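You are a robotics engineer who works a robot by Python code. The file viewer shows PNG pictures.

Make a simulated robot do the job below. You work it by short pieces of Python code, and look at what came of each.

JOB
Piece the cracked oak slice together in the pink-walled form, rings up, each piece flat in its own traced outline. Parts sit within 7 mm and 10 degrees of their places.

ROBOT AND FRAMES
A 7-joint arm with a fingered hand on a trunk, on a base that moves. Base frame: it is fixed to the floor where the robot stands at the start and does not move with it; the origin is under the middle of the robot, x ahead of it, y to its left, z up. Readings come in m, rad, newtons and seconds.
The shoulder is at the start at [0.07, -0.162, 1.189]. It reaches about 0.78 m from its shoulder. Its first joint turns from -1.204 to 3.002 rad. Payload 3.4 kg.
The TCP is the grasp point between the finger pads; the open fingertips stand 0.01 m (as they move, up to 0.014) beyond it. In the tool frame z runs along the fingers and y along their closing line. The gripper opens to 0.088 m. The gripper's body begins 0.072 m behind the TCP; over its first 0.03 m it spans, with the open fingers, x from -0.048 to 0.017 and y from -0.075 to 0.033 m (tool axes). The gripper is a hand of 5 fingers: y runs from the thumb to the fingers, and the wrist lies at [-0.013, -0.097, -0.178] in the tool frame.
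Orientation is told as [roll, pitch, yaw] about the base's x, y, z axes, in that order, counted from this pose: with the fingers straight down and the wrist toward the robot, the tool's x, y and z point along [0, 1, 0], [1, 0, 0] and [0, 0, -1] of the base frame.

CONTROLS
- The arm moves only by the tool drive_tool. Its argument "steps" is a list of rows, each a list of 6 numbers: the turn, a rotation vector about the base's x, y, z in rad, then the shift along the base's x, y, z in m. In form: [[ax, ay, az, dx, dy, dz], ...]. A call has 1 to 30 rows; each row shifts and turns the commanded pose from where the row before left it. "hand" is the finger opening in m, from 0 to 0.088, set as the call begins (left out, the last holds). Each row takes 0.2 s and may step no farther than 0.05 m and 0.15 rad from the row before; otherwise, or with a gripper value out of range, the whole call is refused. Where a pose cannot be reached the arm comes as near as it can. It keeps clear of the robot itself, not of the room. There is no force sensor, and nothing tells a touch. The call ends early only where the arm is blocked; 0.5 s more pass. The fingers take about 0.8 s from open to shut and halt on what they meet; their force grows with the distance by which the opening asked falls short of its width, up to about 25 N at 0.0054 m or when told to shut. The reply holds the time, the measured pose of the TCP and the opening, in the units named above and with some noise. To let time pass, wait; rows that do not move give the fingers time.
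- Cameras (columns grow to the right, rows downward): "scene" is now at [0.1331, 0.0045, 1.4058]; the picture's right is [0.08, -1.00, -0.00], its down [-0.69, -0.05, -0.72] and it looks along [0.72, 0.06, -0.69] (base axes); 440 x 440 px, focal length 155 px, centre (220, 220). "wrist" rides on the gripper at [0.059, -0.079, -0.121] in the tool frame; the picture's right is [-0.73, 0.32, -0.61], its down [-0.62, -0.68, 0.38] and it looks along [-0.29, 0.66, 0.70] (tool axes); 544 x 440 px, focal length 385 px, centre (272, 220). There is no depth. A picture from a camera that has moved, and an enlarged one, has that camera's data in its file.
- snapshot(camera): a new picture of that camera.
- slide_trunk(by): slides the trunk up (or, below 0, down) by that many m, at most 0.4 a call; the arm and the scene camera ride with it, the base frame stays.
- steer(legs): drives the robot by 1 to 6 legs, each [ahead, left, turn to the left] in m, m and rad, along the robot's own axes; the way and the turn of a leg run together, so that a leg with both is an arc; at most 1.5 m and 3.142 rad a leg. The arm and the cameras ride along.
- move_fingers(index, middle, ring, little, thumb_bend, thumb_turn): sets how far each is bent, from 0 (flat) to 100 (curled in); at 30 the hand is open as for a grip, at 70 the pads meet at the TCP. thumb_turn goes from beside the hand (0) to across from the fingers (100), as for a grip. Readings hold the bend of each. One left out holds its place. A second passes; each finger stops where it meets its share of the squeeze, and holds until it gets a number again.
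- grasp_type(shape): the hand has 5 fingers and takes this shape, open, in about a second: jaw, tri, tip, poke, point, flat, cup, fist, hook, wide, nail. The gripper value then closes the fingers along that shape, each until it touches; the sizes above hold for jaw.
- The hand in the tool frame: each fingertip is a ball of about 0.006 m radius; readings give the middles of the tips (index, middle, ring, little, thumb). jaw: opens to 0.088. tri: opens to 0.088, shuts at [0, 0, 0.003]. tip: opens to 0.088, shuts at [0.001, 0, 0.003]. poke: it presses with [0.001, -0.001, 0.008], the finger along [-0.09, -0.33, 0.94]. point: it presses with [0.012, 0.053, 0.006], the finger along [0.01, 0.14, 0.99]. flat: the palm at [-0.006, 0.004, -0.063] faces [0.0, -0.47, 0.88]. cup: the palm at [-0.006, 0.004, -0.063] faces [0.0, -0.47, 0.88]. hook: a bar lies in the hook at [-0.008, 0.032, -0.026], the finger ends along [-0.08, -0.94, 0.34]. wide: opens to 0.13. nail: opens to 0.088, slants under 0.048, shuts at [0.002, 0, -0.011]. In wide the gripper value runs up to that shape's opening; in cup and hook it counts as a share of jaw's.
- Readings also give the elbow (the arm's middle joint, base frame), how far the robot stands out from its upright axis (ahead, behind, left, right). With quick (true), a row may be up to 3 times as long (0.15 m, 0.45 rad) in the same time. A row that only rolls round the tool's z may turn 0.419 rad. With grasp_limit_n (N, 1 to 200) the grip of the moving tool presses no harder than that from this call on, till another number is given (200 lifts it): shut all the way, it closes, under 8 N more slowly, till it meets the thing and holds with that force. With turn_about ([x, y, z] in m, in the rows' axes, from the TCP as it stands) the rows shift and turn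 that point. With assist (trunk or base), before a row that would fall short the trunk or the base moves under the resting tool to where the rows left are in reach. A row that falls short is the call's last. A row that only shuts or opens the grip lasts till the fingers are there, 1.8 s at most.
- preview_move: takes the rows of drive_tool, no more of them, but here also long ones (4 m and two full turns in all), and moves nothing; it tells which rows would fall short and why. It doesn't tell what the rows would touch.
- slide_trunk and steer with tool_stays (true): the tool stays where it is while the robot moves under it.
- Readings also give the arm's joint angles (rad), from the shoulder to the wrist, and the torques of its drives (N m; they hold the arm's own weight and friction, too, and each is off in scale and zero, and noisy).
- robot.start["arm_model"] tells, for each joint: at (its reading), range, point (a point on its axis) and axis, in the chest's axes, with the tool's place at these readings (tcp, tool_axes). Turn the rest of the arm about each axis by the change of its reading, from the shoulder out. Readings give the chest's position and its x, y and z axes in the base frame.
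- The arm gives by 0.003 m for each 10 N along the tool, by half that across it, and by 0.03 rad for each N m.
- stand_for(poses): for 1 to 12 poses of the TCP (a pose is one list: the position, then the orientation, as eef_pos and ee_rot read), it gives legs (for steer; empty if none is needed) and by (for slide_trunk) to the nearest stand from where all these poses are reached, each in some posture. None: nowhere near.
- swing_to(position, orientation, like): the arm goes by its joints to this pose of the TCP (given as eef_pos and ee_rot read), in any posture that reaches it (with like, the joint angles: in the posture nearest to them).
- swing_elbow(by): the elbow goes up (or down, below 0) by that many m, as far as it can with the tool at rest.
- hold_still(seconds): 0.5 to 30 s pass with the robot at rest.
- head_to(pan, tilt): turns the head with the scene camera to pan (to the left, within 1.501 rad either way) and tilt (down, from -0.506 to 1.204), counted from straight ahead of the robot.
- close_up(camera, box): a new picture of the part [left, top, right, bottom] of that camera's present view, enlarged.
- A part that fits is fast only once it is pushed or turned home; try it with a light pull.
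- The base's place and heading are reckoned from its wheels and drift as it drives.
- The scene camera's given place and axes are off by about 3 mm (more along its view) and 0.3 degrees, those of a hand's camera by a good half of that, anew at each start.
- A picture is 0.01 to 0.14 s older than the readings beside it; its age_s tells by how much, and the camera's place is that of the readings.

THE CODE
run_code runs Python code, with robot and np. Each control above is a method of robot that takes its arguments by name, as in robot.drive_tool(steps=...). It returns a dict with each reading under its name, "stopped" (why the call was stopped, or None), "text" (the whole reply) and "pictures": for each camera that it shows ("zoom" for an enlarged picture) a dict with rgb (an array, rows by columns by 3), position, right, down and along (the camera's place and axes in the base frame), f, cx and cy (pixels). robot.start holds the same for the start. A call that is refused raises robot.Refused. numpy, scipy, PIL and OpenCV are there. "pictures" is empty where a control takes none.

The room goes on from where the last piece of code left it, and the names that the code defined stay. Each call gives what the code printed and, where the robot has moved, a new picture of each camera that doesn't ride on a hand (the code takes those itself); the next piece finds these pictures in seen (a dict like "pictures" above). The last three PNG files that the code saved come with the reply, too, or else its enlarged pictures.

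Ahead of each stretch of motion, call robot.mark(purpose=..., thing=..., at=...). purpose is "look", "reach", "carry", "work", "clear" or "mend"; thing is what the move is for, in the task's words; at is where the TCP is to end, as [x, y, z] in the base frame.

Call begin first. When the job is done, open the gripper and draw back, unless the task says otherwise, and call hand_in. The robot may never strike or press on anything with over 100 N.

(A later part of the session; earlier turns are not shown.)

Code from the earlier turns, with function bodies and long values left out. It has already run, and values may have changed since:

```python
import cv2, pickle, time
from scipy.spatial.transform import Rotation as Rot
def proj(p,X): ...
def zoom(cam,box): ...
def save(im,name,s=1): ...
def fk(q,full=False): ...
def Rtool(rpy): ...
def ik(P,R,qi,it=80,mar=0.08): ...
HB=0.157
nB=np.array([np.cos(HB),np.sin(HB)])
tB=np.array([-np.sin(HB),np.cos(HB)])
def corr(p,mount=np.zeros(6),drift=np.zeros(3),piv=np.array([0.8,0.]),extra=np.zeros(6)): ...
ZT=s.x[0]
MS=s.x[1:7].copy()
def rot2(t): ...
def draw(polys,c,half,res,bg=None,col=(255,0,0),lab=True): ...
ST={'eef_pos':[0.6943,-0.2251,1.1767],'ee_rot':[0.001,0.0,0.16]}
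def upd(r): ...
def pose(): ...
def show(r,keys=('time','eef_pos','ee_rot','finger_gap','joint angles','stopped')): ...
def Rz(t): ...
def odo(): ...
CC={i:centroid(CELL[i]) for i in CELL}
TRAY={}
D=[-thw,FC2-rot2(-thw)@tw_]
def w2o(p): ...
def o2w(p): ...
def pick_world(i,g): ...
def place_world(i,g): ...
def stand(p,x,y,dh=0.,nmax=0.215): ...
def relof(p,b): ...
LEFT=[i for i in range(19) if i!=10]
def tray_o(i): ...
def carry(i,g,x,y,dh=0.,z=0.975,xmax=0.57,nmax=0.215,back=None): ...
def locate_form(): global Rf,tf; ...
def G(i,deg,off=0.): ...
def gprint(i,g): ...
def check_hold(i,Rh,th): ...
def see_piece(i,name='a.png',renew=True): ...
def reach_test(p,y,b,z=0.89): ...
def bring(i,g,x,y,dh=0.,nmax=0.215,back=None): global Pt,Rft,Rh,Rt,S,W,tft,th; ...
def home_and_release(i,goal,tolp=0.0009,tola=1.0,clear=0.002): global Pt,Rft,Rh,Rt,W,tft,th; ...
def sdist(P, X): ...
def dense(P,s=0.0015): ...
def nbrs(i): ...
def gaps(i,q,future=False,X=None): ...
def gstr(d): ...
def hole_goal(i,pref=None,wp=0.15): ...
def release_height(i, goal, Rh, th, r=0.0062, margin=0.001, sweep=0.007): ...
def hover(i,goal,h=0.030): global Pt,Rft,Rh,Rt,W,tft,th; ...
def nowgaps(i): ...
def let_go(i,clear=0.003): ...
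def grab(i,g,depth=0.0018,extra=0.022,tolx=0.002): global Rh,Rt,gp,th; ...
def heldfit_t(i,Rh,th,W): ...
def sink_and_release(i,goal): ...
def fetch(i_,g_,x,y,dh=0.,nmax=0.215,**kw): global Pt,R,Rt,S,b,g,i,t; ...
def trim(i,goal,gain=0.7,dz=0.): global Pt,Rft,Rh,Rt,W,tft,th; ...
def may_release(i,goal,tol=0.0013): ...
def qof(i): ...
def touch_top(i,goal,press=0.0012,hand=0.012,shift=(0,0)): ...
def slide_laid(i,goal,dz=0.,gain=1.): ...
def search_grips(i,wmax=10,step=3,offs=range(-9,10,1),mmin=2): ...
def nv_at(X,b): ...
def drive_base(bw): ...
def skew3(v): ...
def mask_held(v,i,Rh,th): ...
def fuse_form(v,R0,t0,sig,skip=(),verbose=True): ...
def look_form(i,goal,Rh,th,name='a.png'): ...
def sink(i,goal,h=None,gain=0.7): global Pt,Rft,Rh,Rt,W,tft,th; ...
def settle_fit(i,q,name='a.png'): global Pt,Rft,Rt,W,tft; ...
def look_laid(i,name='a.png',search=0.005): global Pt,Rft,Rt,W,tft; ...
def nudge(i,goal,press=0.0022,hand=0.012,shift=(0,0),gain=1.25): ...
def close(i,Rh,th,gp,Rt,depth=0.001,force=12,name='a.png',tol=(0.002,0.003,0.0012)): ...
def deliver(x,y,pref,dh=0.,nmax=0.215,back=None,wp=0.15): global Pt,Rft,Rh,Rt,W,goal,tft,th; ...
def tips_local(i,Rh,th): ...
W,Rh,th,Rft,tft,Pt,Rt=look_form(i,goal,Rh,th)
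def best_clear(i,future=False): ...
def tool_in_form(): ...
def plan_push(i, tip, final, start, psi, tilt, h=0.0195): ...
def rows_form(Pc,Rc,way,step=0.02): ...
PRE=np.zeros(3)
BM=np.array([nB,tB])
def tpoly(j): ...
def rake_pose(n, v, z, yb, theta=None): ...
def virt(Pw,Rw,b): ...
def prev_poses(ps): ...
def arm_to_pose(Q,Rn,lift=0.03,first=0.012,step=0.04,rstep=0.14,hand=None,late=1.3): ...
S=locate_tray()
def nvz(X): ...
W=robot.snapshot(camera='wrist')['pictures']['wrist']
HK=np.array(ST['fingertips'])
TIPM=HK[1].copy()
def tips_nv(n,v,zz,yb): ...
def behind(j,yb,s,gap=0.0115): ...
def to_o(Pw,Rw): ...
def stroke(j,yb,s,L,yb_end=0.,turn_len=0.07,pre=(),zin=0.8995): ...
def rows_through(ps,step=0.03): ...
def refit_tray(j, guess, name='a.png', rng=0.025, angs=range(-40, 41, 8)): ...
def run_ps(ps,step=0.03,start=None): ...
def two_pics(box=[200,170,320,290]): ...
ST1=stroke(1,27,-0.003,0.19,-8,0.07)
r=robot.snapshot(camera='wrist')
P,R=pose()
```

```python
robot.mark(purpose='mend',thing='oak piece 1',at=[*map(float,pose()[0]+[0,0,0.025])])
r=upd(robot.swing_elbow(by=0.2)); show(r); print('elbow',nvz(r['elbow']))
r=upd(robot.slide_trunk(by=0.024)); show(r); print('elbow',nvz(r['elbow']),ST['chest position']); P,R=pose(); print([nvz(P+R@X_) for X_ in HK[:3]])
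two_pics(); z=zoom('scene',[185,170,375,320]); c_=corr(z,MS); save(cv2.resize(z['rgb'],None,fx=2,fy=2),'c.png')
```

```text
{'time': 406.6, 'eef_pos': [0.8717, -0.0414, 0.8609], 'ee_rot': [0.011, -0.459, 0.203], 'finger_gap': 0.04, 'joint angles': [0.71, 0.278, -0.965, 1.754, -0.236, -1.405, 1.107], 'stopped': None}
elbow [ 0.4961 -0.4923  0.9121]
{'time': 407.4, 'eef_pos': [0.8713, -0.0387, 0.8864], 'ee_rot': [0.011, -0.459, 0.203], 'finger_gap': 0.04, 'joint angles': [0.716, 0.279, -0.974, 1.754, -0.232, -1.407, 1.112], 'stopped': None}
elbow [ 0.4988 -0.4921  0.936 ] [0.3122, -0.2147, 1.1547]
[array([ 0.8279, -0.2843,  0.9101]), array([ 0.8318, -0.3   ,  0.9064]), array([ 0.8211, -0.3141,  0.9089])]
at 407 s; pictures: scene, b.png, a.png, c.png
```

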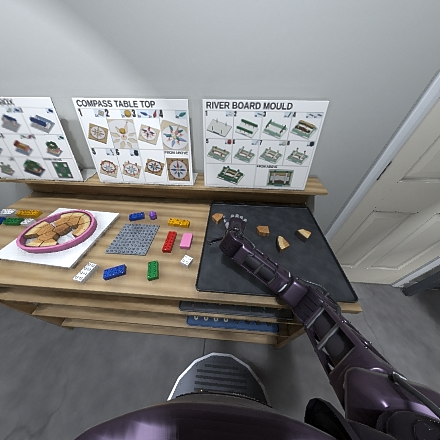

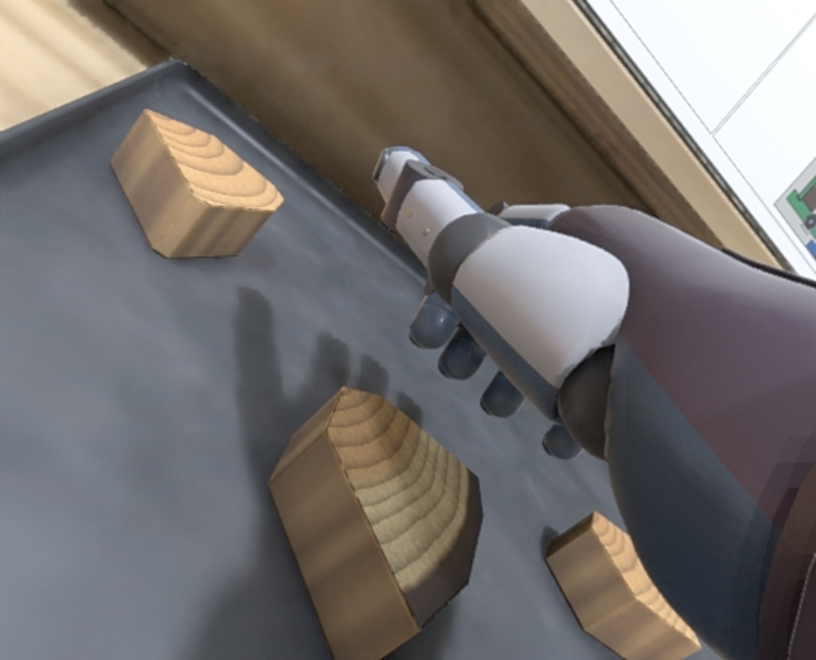

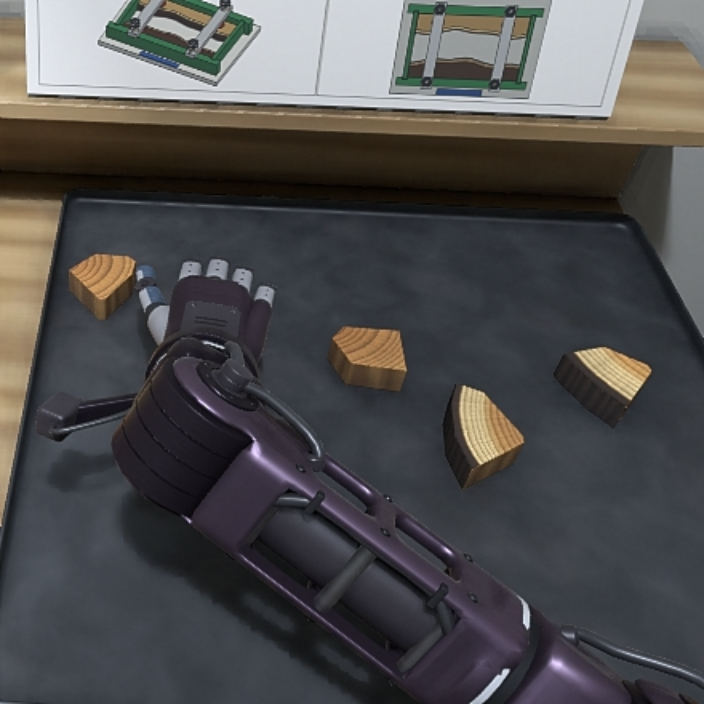

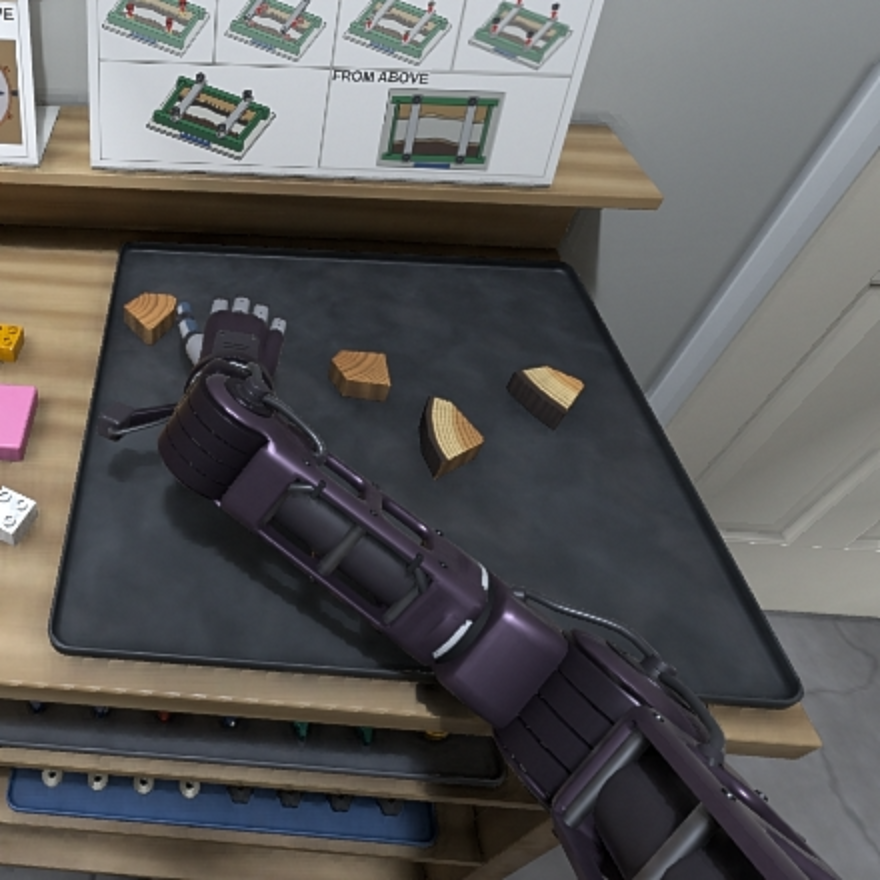

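```python
from scipy.optimize import least_squares
RNG=np.array(robot.start['arm_model']['range'])
def ik_elbow(Pc,Rc,q_,ez=None,w=0.05):
    def f(q):
        p,R,pts,ax=fk(q,True); e=[*(p-Pc)*100,*Rot.from_matrix(R@Rc.T).as_rotvec()*10,*(q-q_)*0.01]
        if ez is not None: e.append((pts[3][2]-ez)*100*w)
        return e
    s=least_squares(f,np.clip(q_,RNG[:,0]+0.021,RNG[:,1]-0.021),bounds=(RNG[:,0]+0.02,RNG[:,1]-0.02)); p,R,pts,ax=fk(s.x,True); return s.x,np.linalg.norm(p-Pc),pts[3]
def elbow_for(Po,Ro,dtr=0.,q_=None):
    C=np.array(ST['chest position'])+[0,0,dtr]; A=np.array(ST['chest axes']).T
    q_=np.array([1.2,0.6,-1.5,1.3,0.3,-0.8,1.2]) if q_ is None else q_
    q,e,el=ik_elbow(A.T@(Po-C),A.T@Ro,q_,ez=0.03); return np.round(q,2),round(e*1e3,1),nvz(C+A@el)
for yb_ in(0,10,20,30):
    for n in(0.925,0.835):
        print(yb_,n,*elbow_for(*to_o(*rake_pose(n,-0.215,0.879,np.radians(yb_)))))
```

```text
0 0.925 [ 1.62 -0.17 -2.55  1.05  0.6  -0.78  2.21] 0.1 [ 0.5914 -0.3624  1.146 ]
0 0.835 [ 1.74 -0.14 -2.53  1.55  0.5  -1.11  2.45] 0.0 [ 0.592  -0.3718  1.1843]
10 0.925 [ 1.64 -0.08 -2.55  1.13  0.36 -0.65  2.29] 0.1 [ 0.5961 -0.3886  1.1525]
10 0.835 [ 1.74 -0.03 -2.52  1.61  0.28 -1.01  2.43] 0.0 [ 0.5964 -0.4055  1.1843]
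20 0.925 [ 1.64 -0.01 -2.55  1.14  0.08 -0.51  2.42] 0.1 [ 0.5982 -0.4118  1.1533]
20 0.835 [ 1.74  0.07 -2.53  1.64  0.06 -0.88  2.43] 0.0 [ 0.5973 -0.4347  1.1842]
30 0.925 [ 1.63  0.05 -2.55  1.09 -0.36 -0.35  2.7 ] 0.1 [ 0.5987 -0.4297  1.149 ]
30 0.835 [ 1.74  0.14 -2.55  1.62 -0.19 -0.72  2.49] 0.0 [ 0.596  -0.4579  1.184 ]
at 407 s; pictures: none, as the robot has not moved
```

```python
yb=np.radians(18); p,dd=behind(0,yb,-0.006); print(p,dd)
robot.mark(purpose='reach',thing='oak piece 0',at=[*map(float,to_o(*rake_pose(*p,0.879,yb))[0])])
r=upd(robot.slide_trunk(by=0.034)); print('elbow',nvz(r['elbow']),ST['chest position'])
run_ps([to_o(*rake_pose(0.855,-0.24,0.93,yb))]); print('elbow',nvz(ST['elbow']))
if ST['elbow'][2]<1.08:
    r=upd(robot.swing_elbow(by=0.2)); show(r); print('elbow',nvz(r['elbow']))
two_pics()
```

```text
[ 0.9227 -0.2116] [11.5 16.2 13.5]
elbow [ 0.4974 -0.493   0.9706] [0.3117, -0.2154, 1.1871]
{'time': 409.9, 'eef_pos': [0.8779, 0.0127, 0.9129], 'ee_rot': [0.0, -0.455, 0.651], 'finger_gap': 0.04, 'joint angles': [0.815, 0.333, -1.028, 1.616, 0.096, -0.955, 0.859], 'stopped': None}
[array([ 0.8475, -0.2285,  0.9364]), array([ 0.8577, -0.2411,  0.9328]), array([ 0.8541, -0.2584,  0.9355])]
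elbow [ 0.5172 -0.5111  0.9912]
{'time': 411.9, 'eef_pos': [0.8771, 0.013, 0.911], 'ee_rot': [0.002, -0.455, 0.649], 'finger_gap': 0.04, 'joint angles': [1.611, 0.291, -2.215, 1.613, 0.115, -0.845, 2.025], 'stopped': None}
elbow [ 0.5909 -0.4982  1.1833]
at 412 s; pictures: scene, b.png, a.png
```

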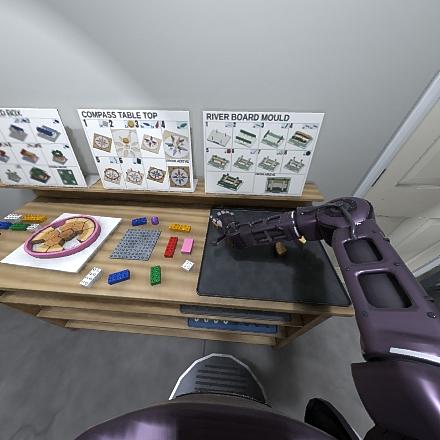

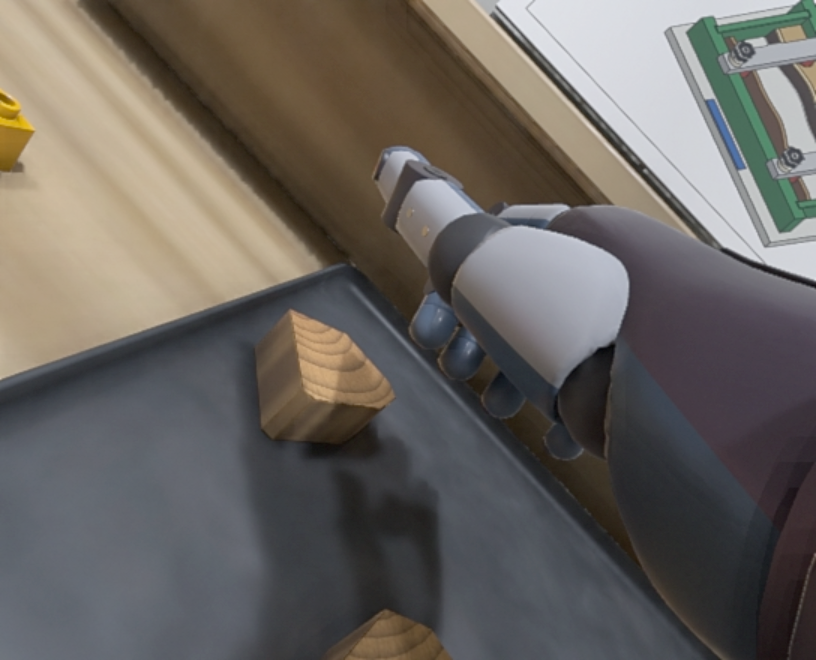

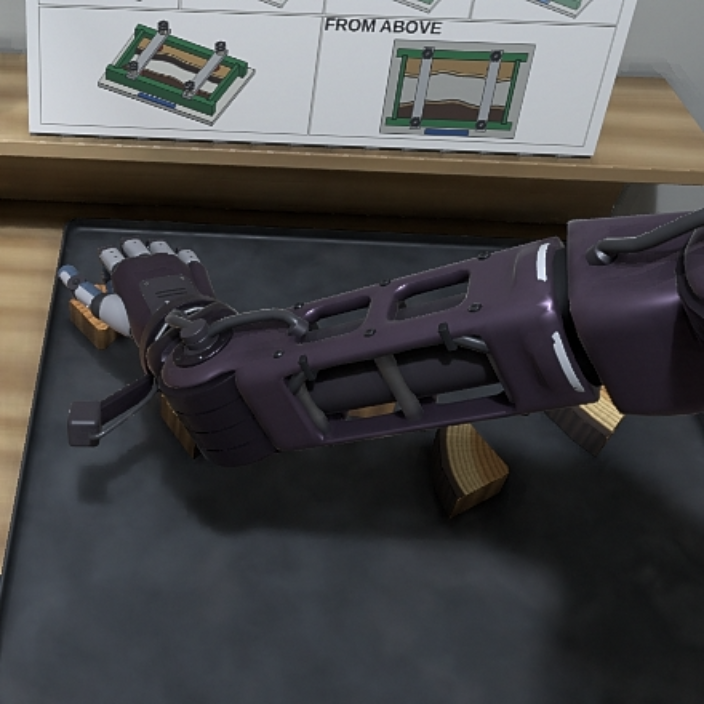

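```python
R,t,Pt,Rt=see_piece(0,'c.png',renew=False); print(nvz(t))
assert np.linalg.norm(t-tray_o(0)[1])<0.004
way=[(0.885,-0.225,0.903,yb),(*p,0.9005,yb),(*p,0.889,yb),(*p,0.879,yb)]; ps=[to_o(*rake_pose(*w)) for w in way]
run_ps(ps,step=0.035); print('elbow',nvz(ST['elbow'])); assert ST['elbow'][2]>1.03
way=[(p[0]-0.012,p[1],0.879,yb),(p[0]-0.036,p[1],0.879,yb),(p[0]-0.056,p[1],0.879,yb),(p[0]-0.066,p[1],0.879,yb),(p[0]-0.062,p[1],0.888,yb),(p[0]-0.06,p[1],0.905,yb)]; ps=[to_o(*rake_pose(*w)) for w in way]
robot.mark(purpose='work',thing='oak piece 0',at=[*map(float,ps[-3][0])]); run_ps(ps); print('elbow',nvz(ST['elbow'])); two_pics()
```

```text
seen 0 [-0.8  1.4  0.1] [0.87] [1.0]
[ 0.8839 -0.2162  0.8878]
{'time': 413.6, 'eef_pos': [0.9273, 0.064, 0.86], 'ee_rot': [0.002, -0.455, 0.651], 'finger_gap': 0.04, 'joint angles': [1.358, 0.119, -2.039, 1.059, 0.113, -0.579, 1.834], 'stopped': None}
[array([ 0.9111, -0.1965,  0.8835]), array([ 0.9214, -0.2091,  0.8799]), array([ 0.9178, -0.2265,  0.8826])]
elbow [ 0.5879 -0.4416  1.1076]
{'time': 415.2, 'eef_pos': [0.8752, 0.039, 0.8825], 'ee_rot': [0.002, -0.455, 0.649], 'finger_gap': 0.04, 'joint angles': [1.408, 0.262, -2.016, 1.471, 0.086, -0.843, 1.836], 'stopped': None}
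[array([ 0.8537, -0.2029,  0.906 ]), array([ 0.8639, -0.2155,  0.9024]), array([ 0.8603, -0.2328,  0.9051])]
elbow [ 0.5873 -0.4864  1.1317]
at 415 s; pictures: scene, c.png, b.png, a.png
```

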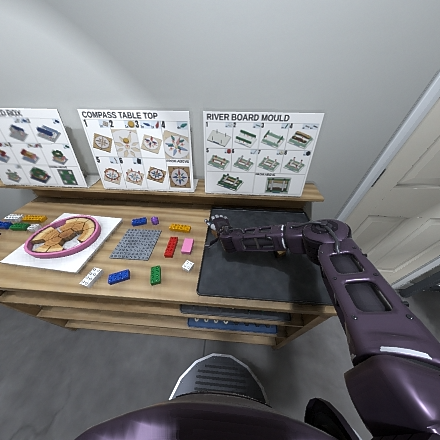

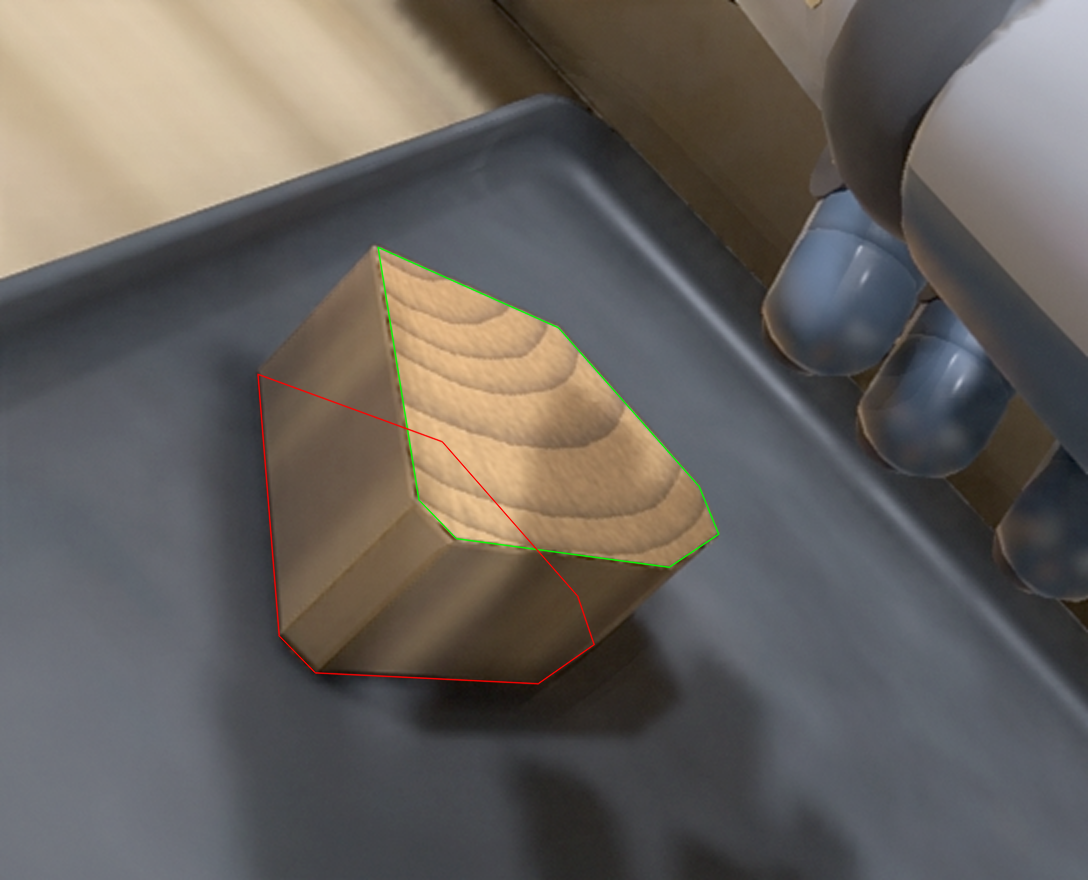

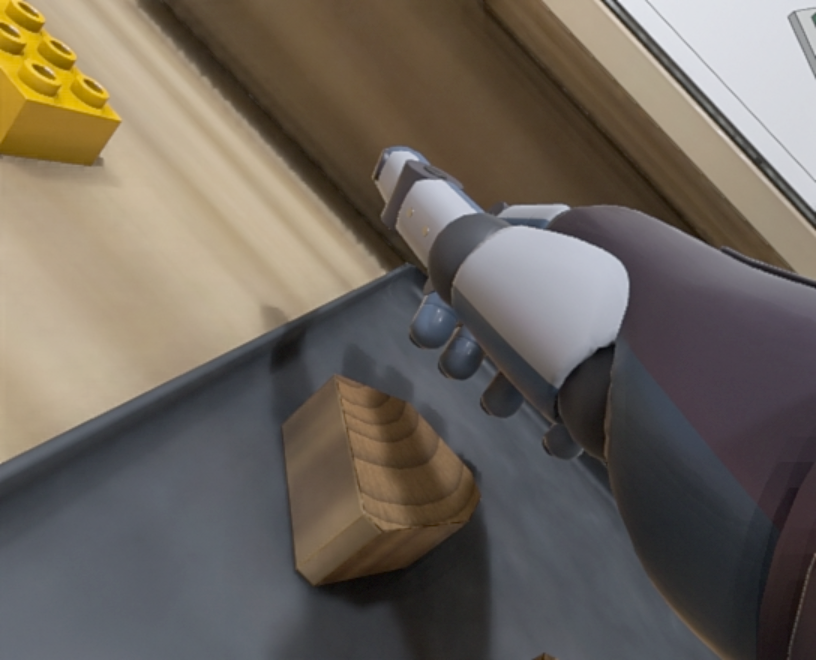

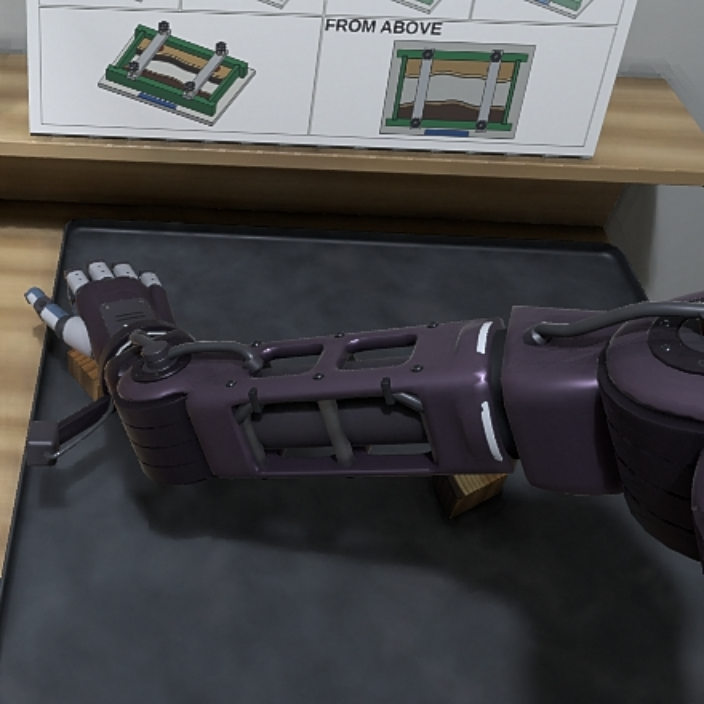

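```python
i=1; g=G(1,-22,-1); gprint(i,g)
TRAY[1]=(Rz(np.radians(-35))@TRAY[1][0],np.r_[0.798*nB-0.306*tB,ZT]); pw,yw=pick_world(i,g); print(np.degrees(yw-HB))
bnow=np.r_[o2w(odo()[:2]),odo()[2]-D[0]]
ph=pw-0.015*np.array([-np.sin(yw),np.cos(yw)])-0.02*np.array([np.cos(yw),np.sin(yw)]); ph=ph-max(0,ph@nB-0.79)*nB
robot.mark(purpose='reach',thing='oak piece 1',at=[*map(float,w2o(pw)),float(ZT)])
PRE[:]=np.r_[-0.012*(rot2(D[0])@nB),0]
r=arm_to_pose(np.r_[w2o(ph),ZT+0.10],Rtool([0,0,yw+D[0]]),lift=0.025,first=0.015,late=0.9); show(r); print('elbow',nvz(r['elbow']))
r=upd(robot.grasp_type(shape='tri')); print(r['fingertips'],r['finger_gap'])
for j,gs in((1,(0.798,-0.306,0)),(0,(0.825,-0.22,np.radians(10))),(2,(0.825,-0.42,np.radians(15))),(4,(0.75,-0.485,np.radians(20))),(3,(0.803,-0.585,0))): refit_tray(j,gs)
two_pics()
```

```text
1 place  -22 pick  120 wedge  6.1 margin  8 off  -1 w 49 skew -2.1 wall -15 [9. 9. 3.]
76.23245145640938
{'time': 418.3, 'eef_pos': [0.8682, -0.0787, 0.988], 'ee_rot': [0.001, 0.001, 1.673], 'finger_gap': 0.04, 'joint angles': [1.97, 0.367, -2.459, 1.288, -0.201, 0.688, 1.883], 'stopped': None}
elbow [ 0.566  -0.525   1.2802]
[[0.0068, 0.0483, 0.002], [-0.0068, 0.049, 0.0031], [-0.0214, -0.0053, -0.0425], [-0.032, -0.0071, -0.0461], [0.0068, -0.0458, 0.0034]] 0.0806
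1 score 0.74 [0.97] [0.94] at [ 0.7898 -0.295   0.8877] turned -8.4 
0 score 0.67 [0.87] [0.99] at [ 0.8277 -0.2219  0.8877] turned 0.0 
2 score 0.75 [0.9] [1.0] at [ 0.8183 -0.4169  0.8877] turned 13.6 
4 score 0.35 [0.97] [0.47] at [ 0.7502 -0.4799  0.8877] turned 13.5 
3 score 0.69 [0.86] [0.95] at [ 0.8034 -0.5843  0.8877] turned -0.5
at 419 s; pictures: scene, b.png, a.png
```

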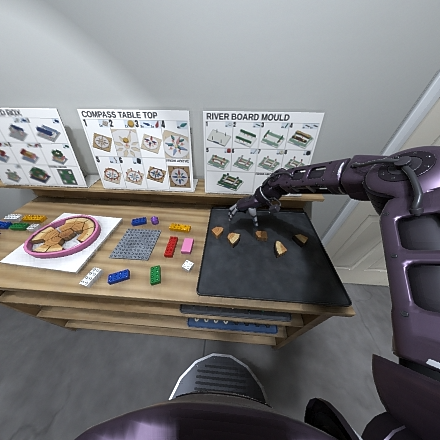

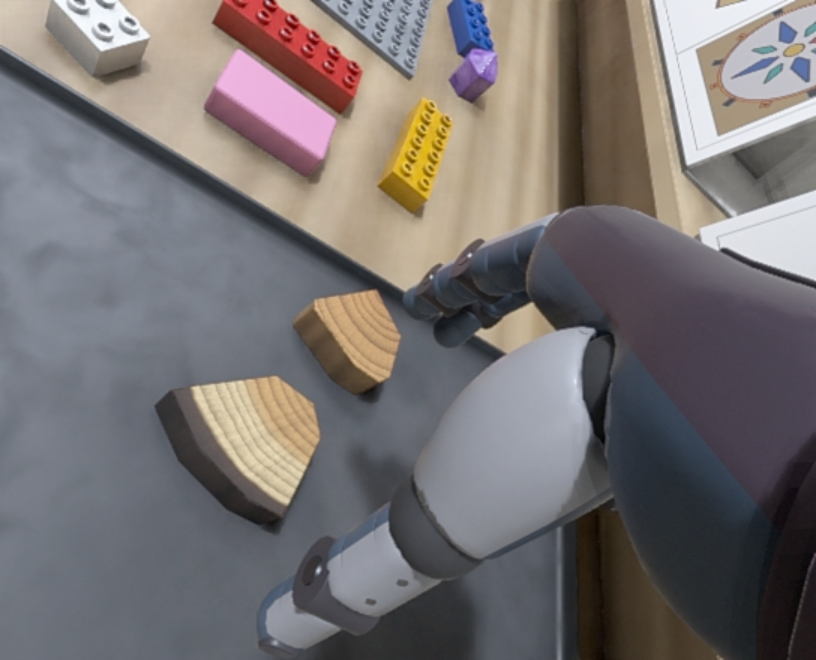

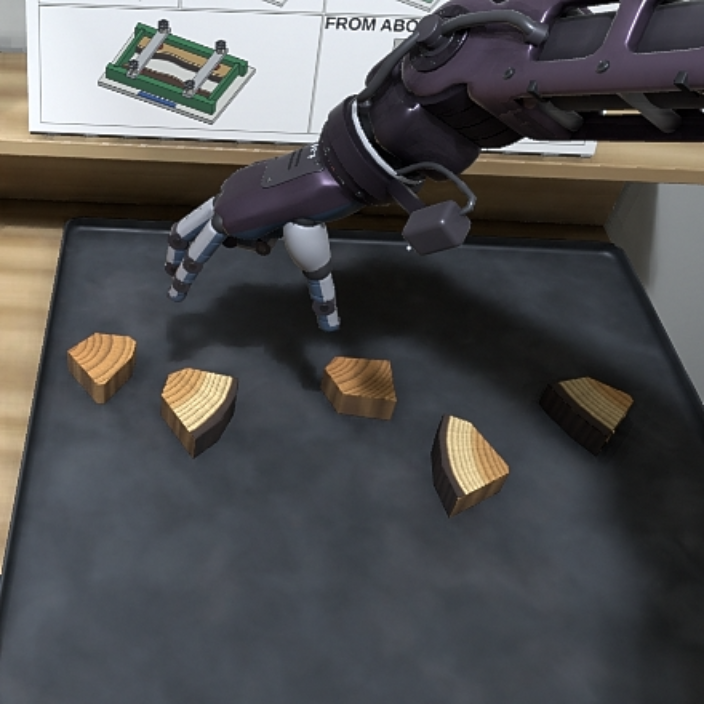

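```python
def tray_clear(i,g,extra=0.02):
    R,t=TRAY[i]; out=[]
    for k,p in enumerate(g['tips']):
        d=g['yd']*(1 if k<2 else -1); pts=np.array([(R@np.r_[p+d*s-CC[i],0]+t)[:2] for s in(0,extra/4,extra/2+0.001)])@BM.T
        out.append((np.round(pts[-1],3).tolist(),{j:round(float(sdist(tpoly(j),pts).min())*1e3-7,1) for j in LEFT if j!=i and sdist(tpoly(j),pts).min()<0.03}))
    print(out)
for a,o in((93,1),(96,1),(90,1),(36,-3)): g_=G(0,a,o); gprint(0,g_); tray_clear(0,g_)
g0=G(0,93,1); pw,yw=pick_world(0,g0); print(relof(pw,bnow),np.degrees(yw-bnow[2]))
pp,yp=place_world(0,g0); b_=stand(pp,0.55,-0.06); print(relof(pp,b_),np.degrees(yp-b_[2]))
P,R=pose(); ps=[(np.r_[w2o(pw),0.92],Rtool([0,0,yw+D[0]])),(np.r_[w2o(pw),0.885],Rtool([0,0,yw+D[0]])),(np.r_[w2o(pw),0.93],Rtool([0,0,yw+D[0]]))]+[virt(np.r_[pp,zz],Rtool([0,0,yp+da]),b_) for zz,da in((0.965,0),(0.912,0),(0.912,0.15))]
print(prev_poses(ps)['text'][:300])
q=np.array(ST['joint angles']); C=np.array(ST['chest position']); A=np.array(ST['chest axes']).T
for Po,Ro in ps:
    q,ok=ik(A.T@(Po-C),A.T@Ro,q,mar=0.02); print(ok,np.round(q,2),nvz(C+A@fk(q,True)[2][3]))
save(draw({j:tpoly(j) for j in LEFT},[0.80,-0.40],0.25,0.0005,None,(0,160,255),True),'a.png')
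```

```text
0 place   93 pick   62 wedge  5.4 margin 10 off   1 w 40 skew  1.4 wall  35 [-6. -6. -5.]
[([0.845, -0.186], {}), ([0.855, -0.195], {}), ([0.806, -0.25], {1: 13.3})]
 0 place   96 pick   65 wedge  5.4 margin 12 off   1 w 40 skew  2.1 wall  35 [-9. -9. -2.]
[([0.843, -0.184], {}), ([0.853, -0.193], {}), ([0.807, -0.251], {1: 12.7})]
 0 place   90 pick   59 wedge  5.4 margin  9 off   1 w 40 skew  0.7 wall  35 [-3. -3. -8.]
[([0.846, -0.187], {}), ([0.856, -0.196], {}), ([0.804, -0.249], {1: 13.9})]
 0 place   36 pick    5 wedge  2.9 margin  5 off  -3 w 51 skew -0.0 wall  30 [ 0.  0. -6.]
[([0.867, -0.22], {}), ([0.866, -0.234], {}), ([0.781, -0.222], {})]
[0.6077 0.0494] 53.972144312748576
[ 0.55 -0.06] 83.65099614840327
every row is in reach
fingertips at the last pose, as now bent (base frame): [[0.828, -0.05, 0.911], [0.84, -0.044, 0.91], [0.874, -0.09, 0.958], [0.883, -0.088, 0.963], [0.869, -0.14, 0.911]]
True [ 1.81  0.03 -2.54  1.11 -0.25  0.34  2.42] [ 0.5944 -0.4255  1.2392]
True [ 1.72  0.02 -2.53  1.05 -0.26  0.31  2.38] [ 0.5978 -0.4228  1.2108]
True [ 1.84  0.03 -2.54  1.12 -0.24  0.35  2.42] [ 0.593  -0.4261  1.2469]
True [ 1.87  0.47 -2.31  1.33 -0.42  0.74  1.88] [ 0.5664 -0.5523  1.2534]
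True [ 1.74  0.45 -2.3   1.28 -0.43  0.68  1.82] [ 0.5744 -0.5475  1.2186]
True [ 1.7   0.43 -2.24  1.18 -0.43  0.84  1.68] [ 0.5784 -0.5398  1.2072]
at 419 s; pictures: scene, a.png
```

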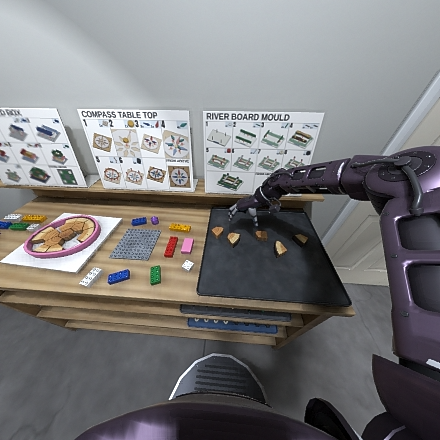

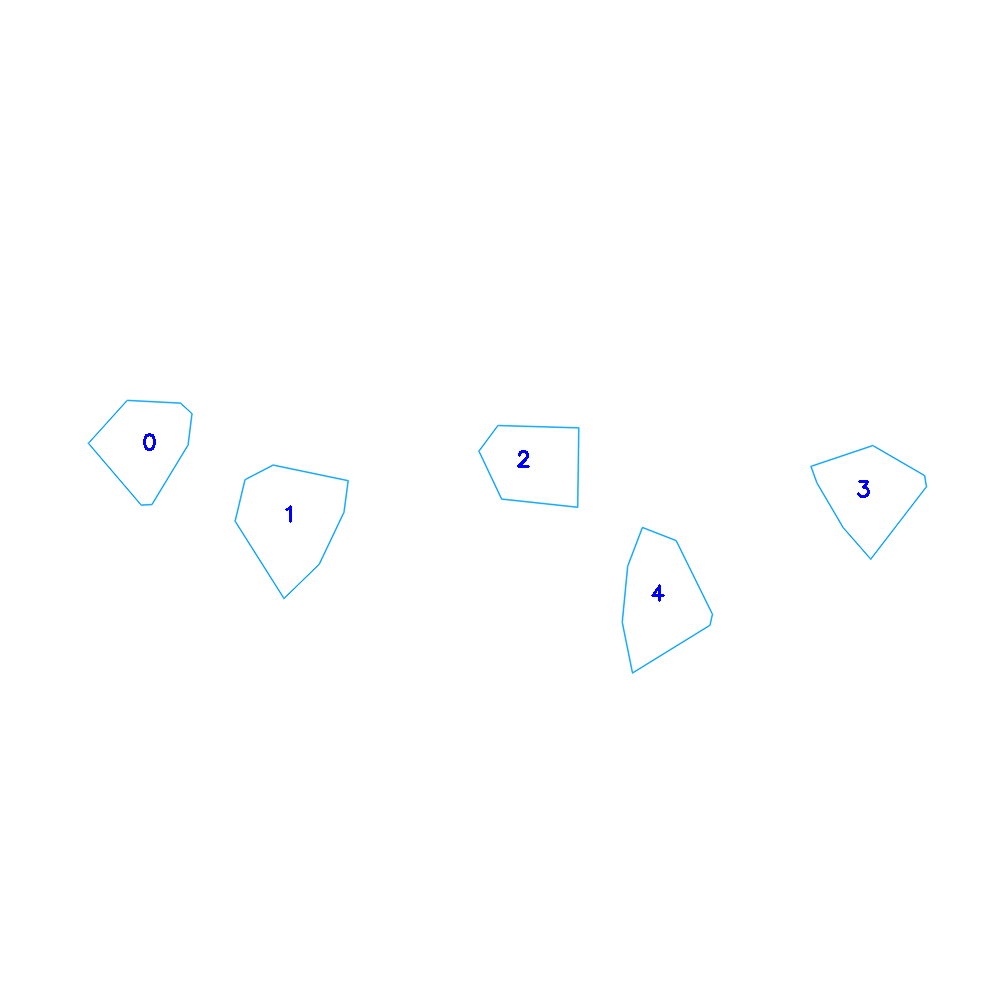

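```python
z=zoom('scene',[198,215,238,255]); c_=corr(z,MS)
im=(255*(cv2.resize(z['rgb'],None,fx=2,fy=2,interpolation=cv2.INTER_CUBIC)/255.)**0.6).astype(np.uint8)
for v_,col in((-0.16,(255,0,0)),(-0.17,(0,255,0)),(-0.18,(0,200,255)),(-0.19,(255,255,0))):
    a,b_=[proj(c_,np.r_[w2o(n*nB+v_*tB),0.876])*2 for n in(0.80,0.88)]; cv2.line(im,tuple(map(int,a)),tuple(map(int,b_)),col,1,cv2.LINE_AA)
save(im,'a.png'); print(ST['time'],ST['eef_pos'],ST['shape'],ST['finger_gap'],LEFT)
```

```text
419.2 [0.8682, -0.0788, 0.9881] tri 0.0806 [0, 1, 2, 3, 4]
at 419 s; pictures: a.png
```

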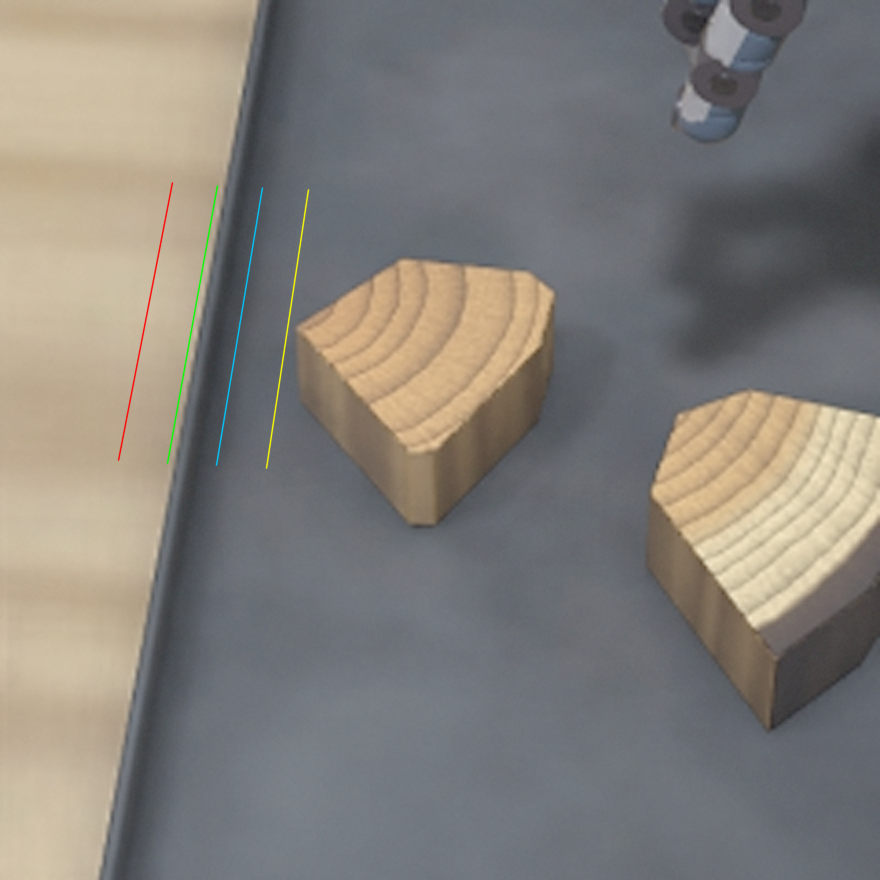

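```python
i=0; g=G(0,93,1)
robot.mark(purpose='reach',thing='oak piece 0',at=[*map(float,w2o(pick_world(i,g)[0])),float(ZT)])
R,t,Pt,Rt=see_piece(i,'b.png',renew=False)
grab(i,g,depth=0.0028,extra=0.018); print('elbow',nvz(ST['elbow']))
```

```text
seen 0 [-1.9 -0.2  0. ] [0.91] [1.0]
{'time': 422.0, 'eef_pos': [0.868, 0.0327, 0.8872], 'ee_rot': [0.001, -0.001, 1.251], 'finger_gap': 0.0594, 'joint angles': [1.723, 0.049, -2.484, 1.087, -0.468, 0.291, 2.58], 'stopped': None}
grip point in tool [-0.33  0.95 -0.65] {'ncc': [0.86], 'vis': [0.82], 'edge': [(64, -0.05), (45, 0.04)], 'sd': array([0.05, 0.08, 0.13, 0.11, 0.1 , 0.1 ])}
corrected [-0.   0.   2.2]
424.3 0.0353 [[0.008, 0.0229, 0.0025], [-0.0065, 0.0227, 0.0031], [0.0001, -0.0266, 0.0022]]
held 0 t [-1.87 -1.81 -2.25] tilt [ 0.16 -0.77] turn -179.08 [0.85] [0.75] sd 0.16 tips [(2.5, np.float64(5.0)), (3.3, np.float64(5.7)), (5.8, np.float64(4.1))]
elbow [ 0.5958 -0.4286  1.2112]
at 424 s; pictures: scene, b.png, a.png
```

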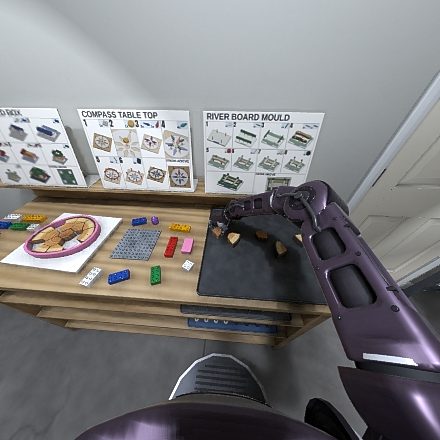

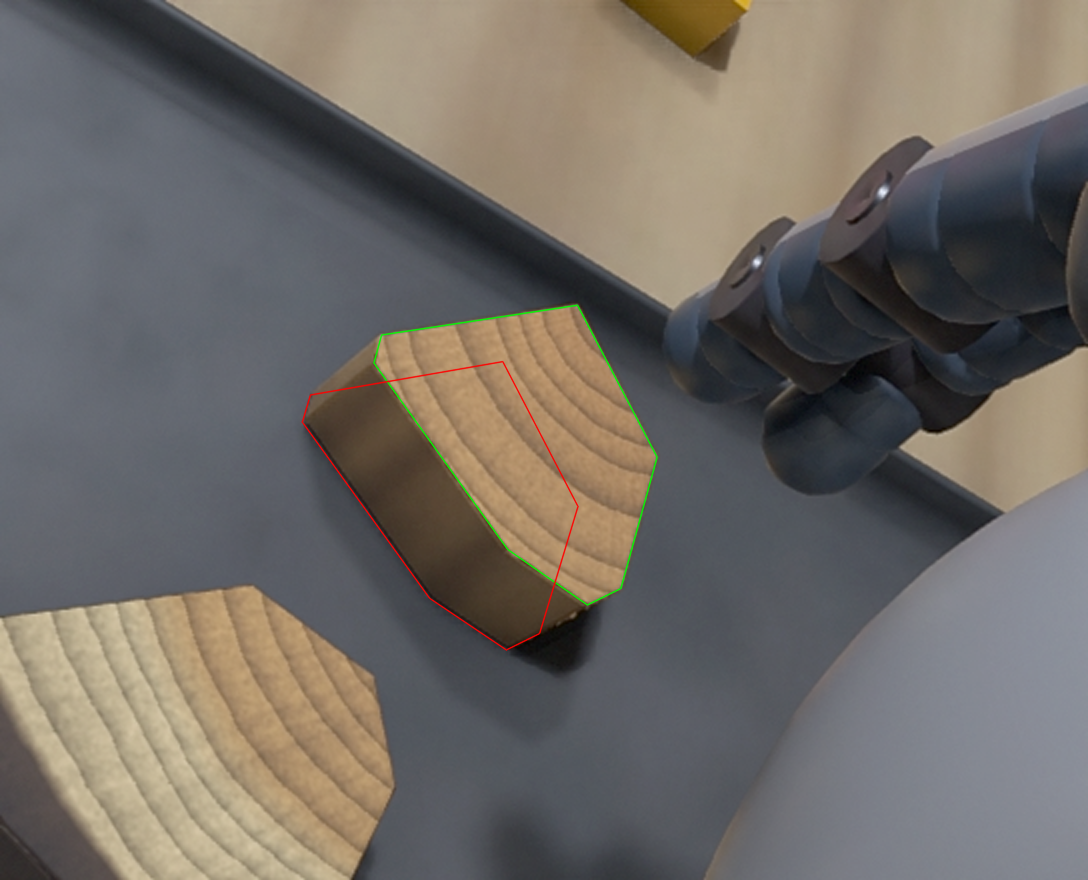

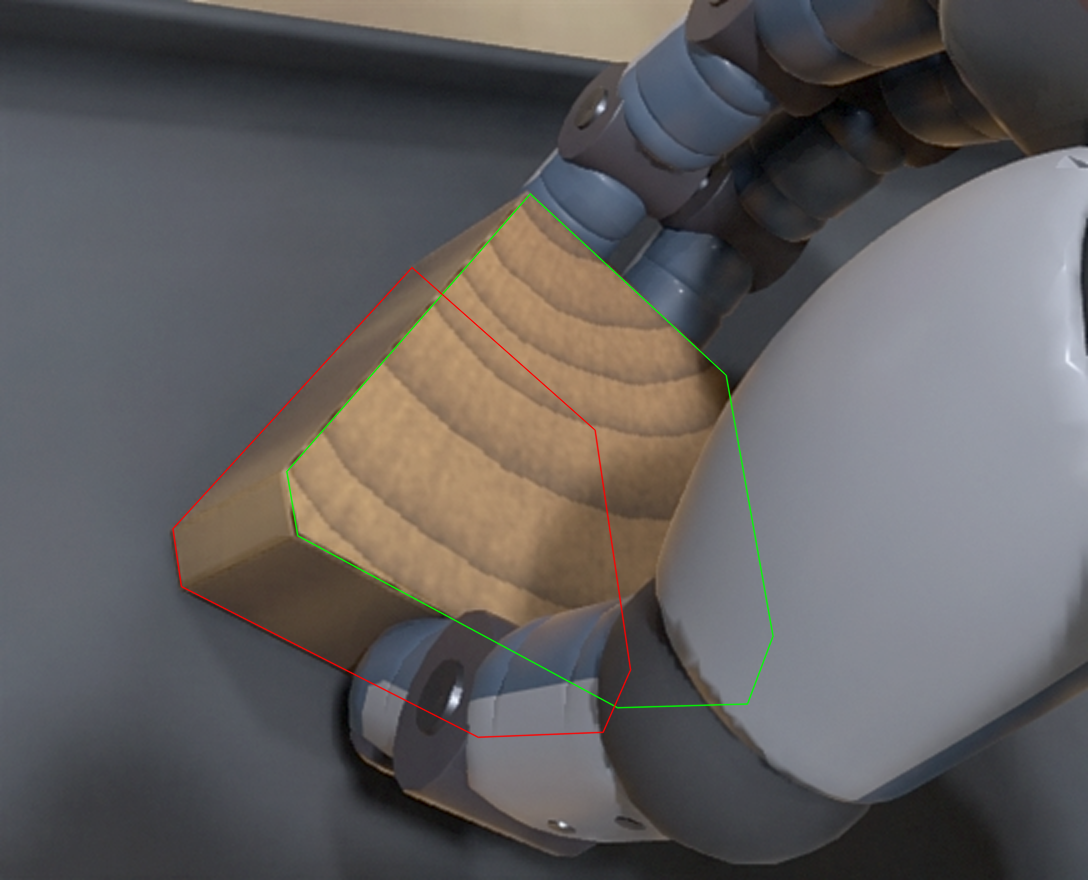

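```python
def bring(i,g,x,y,dh=0.,nmax=0.215,back=None):
    global Rh,th,W,Rft,tft,Pt,Rt,S
    b=carry(i,g,x,y,dh,z=0.965,nmax=nmax,back=back); assert not ST['stopped'] and ST['elbow'][2]>1.03,ST['elbow']; Rh,th,d,a=check_hold(i,Rh,th)
    assert d<0.0025 and a<3.5,'creeping'
    drive_base(b); S=locate_form(); Rh,th,d,a=check_hold(i,Rh,th)
deliver(0.55,-0.05,np.r_[CC[i]+[0.0005,-0.0007],0],back=-0.015*(rot2(D[0])@nB)); print('elbow',nvz(ST['elbow']))
```

```text
place rel [ 0.55 -0.05] 84
{'time': 426.3, 'eef_pos': [0.8505, -0.0798, 0.9649], 'ee_rot': [-0.007, -0.004, 1.798], 'finger_gap': 0.0346, 'joint angles': [1.792, 0.492, -2.142, 1.333, -0.63, 0.768, 2.03], 'stopped': None}
held 0 t [-1.42 -2.34 -2.75] tilt [-0.28 -0.07] turn -178.23 [0.85] [0.75] sd 0.19 tips [(3.0, np.float64(5.3)), (2.5, np.float64(5.2)), (5.3, np.float64(4.9))]
  shifted 0.9 mm 1.2 deg 0.0346 [[0.008, 0.0229, 0.0025], [-0.0075, 0.0211, 0.0025], [0.0001, -0.0266, 0.0022]]
legs [[-0.025, 0.695, 0.001]] landed off [ 0.004 -0.005 -0.003] None t 430.2
form: shift [-0.3 -1.4  0. ] 0.42 {'lines': (277, 0.08), 'wall': (560, 0.09), 'bad': 162}
base n,v [0.198 0.426] heading -0.6
held 0 t [-1.44 -2.33 -2.71] tilt [-0.38 -0.04] turn -178.21 [0.86] [0.74] sd 0.15 tips [(3.0, np.float64(5.3)), (2.5, np.float64(5.2)), (5.3, np.float64(4.9))]
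  shifted 0.0 mm 0.1 deg 0.0346 [[0.008, 0.0229, 0.0025], [-0.0075, 0.0211, 0.0025], [0.0001, -0.0266, 0.0022]]
goal off [ 0.17 -0.82] -0.11 {5: 1.8, 6: 2.1, 7: 2.1, 12: 2.1, 17: 1.8}
held 0 t [-1.44 -2.32 -2.73] tilt [-0.39 -0.01] turn -178.2 [0.85] [0.74] sd 0.15 tips [(3.0, np.float64(5.3)), (2.5, np.float64(5.2)), (5.3, np.float64(4.9))]
   tight [-1.44 -2.33 -2.73] [  -0.31   -0.07 -178.19] [0.86]
  form: lines (271, 0.05) wall (215, 0.1) fused shift at tcp [-0.07 -0.14  0.07] laid {10: ([-0.1, 0.1], 0.95), 9: ([-0.0, 0.0], 0.9), 7: ([0.1, -0.0], 0.9), 11: ([-0.0, 0.0], 0.97), 12: ([0.1, -0.0], 0.64), 15: ([-0.1, 0.1], 0.99), 5: ([0.1, 0.1], 0.47), 13: ([-0.0, 0.0], 1.0), 6: ([0.1, 0.0], 0.62), 8: ([0.0, 0.1], 1.0)}
  form vs readings [-0.72  0.17 -0.19]
piece 0 bottom off (mm) [ 5.38 -2.5 ] height 65.22 tilt [0.27 0.14] turn 0.85
{'time': 431.2, 'eef_pos': [0.5921, 0.5687, 0.9277], 'ee_rot': [-0.005, 0.005, 1.784], 'finger_gap': 0.0346, 'joint angles': [1.728, 0.476, -2.164, 1.337, -0.651, 0.691, 2.028], 'stopped': None}
held 0 t [-1.43 -2.33 -2.75] tilt [-0.25  0.1 ] turn -178.07 [0.85] [0.74] sd 0.14 tips [(3.0, np.float64(5.2)), (2.5, np.float64(5.2)), (5.3, np.float64(5.0))]
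   tight [-1.44 -2.34 -2.74] [  -0.19   -0.01 -178.09] [0.86]
  form: lines (253, 0.04) wall (232, 0.1) fused shift at tcp [-0.04 -0.12  0.08] laid {10: ([-0.1, 0.2], 0.95), 9: ([0.0, 0.0], 0.9), 7: ([0.1, -0.0], 0.76), 11: ([-0.0, 0.0], 0.97), 12: ([0.1, 0.0], 0.4), 15: ([-0.1, 0.2], 0.99), 5: ([0.1, 0.1], 0.52), 13: ([-0.0, 0.1], 1.0), 6: ([0.1, 0.0], 0.39), 8: ([-0.0, 0.1], 0.99)}
  form vs readings [-0.41 -0.19 -0.62]
piece 0 bottom off (mm) [-0.09  1.58] height 28.76 tilt [-0.25  0.03] turn -0.01
  gaps {5: 2.0, 6: 0.5, 7: 3.6, 12: 3.5, 17: 0.9} lowest corner 28.7
elbow [0.5478 0.1438 1.2182]
at 431 s; pictures: scene, a.png
```

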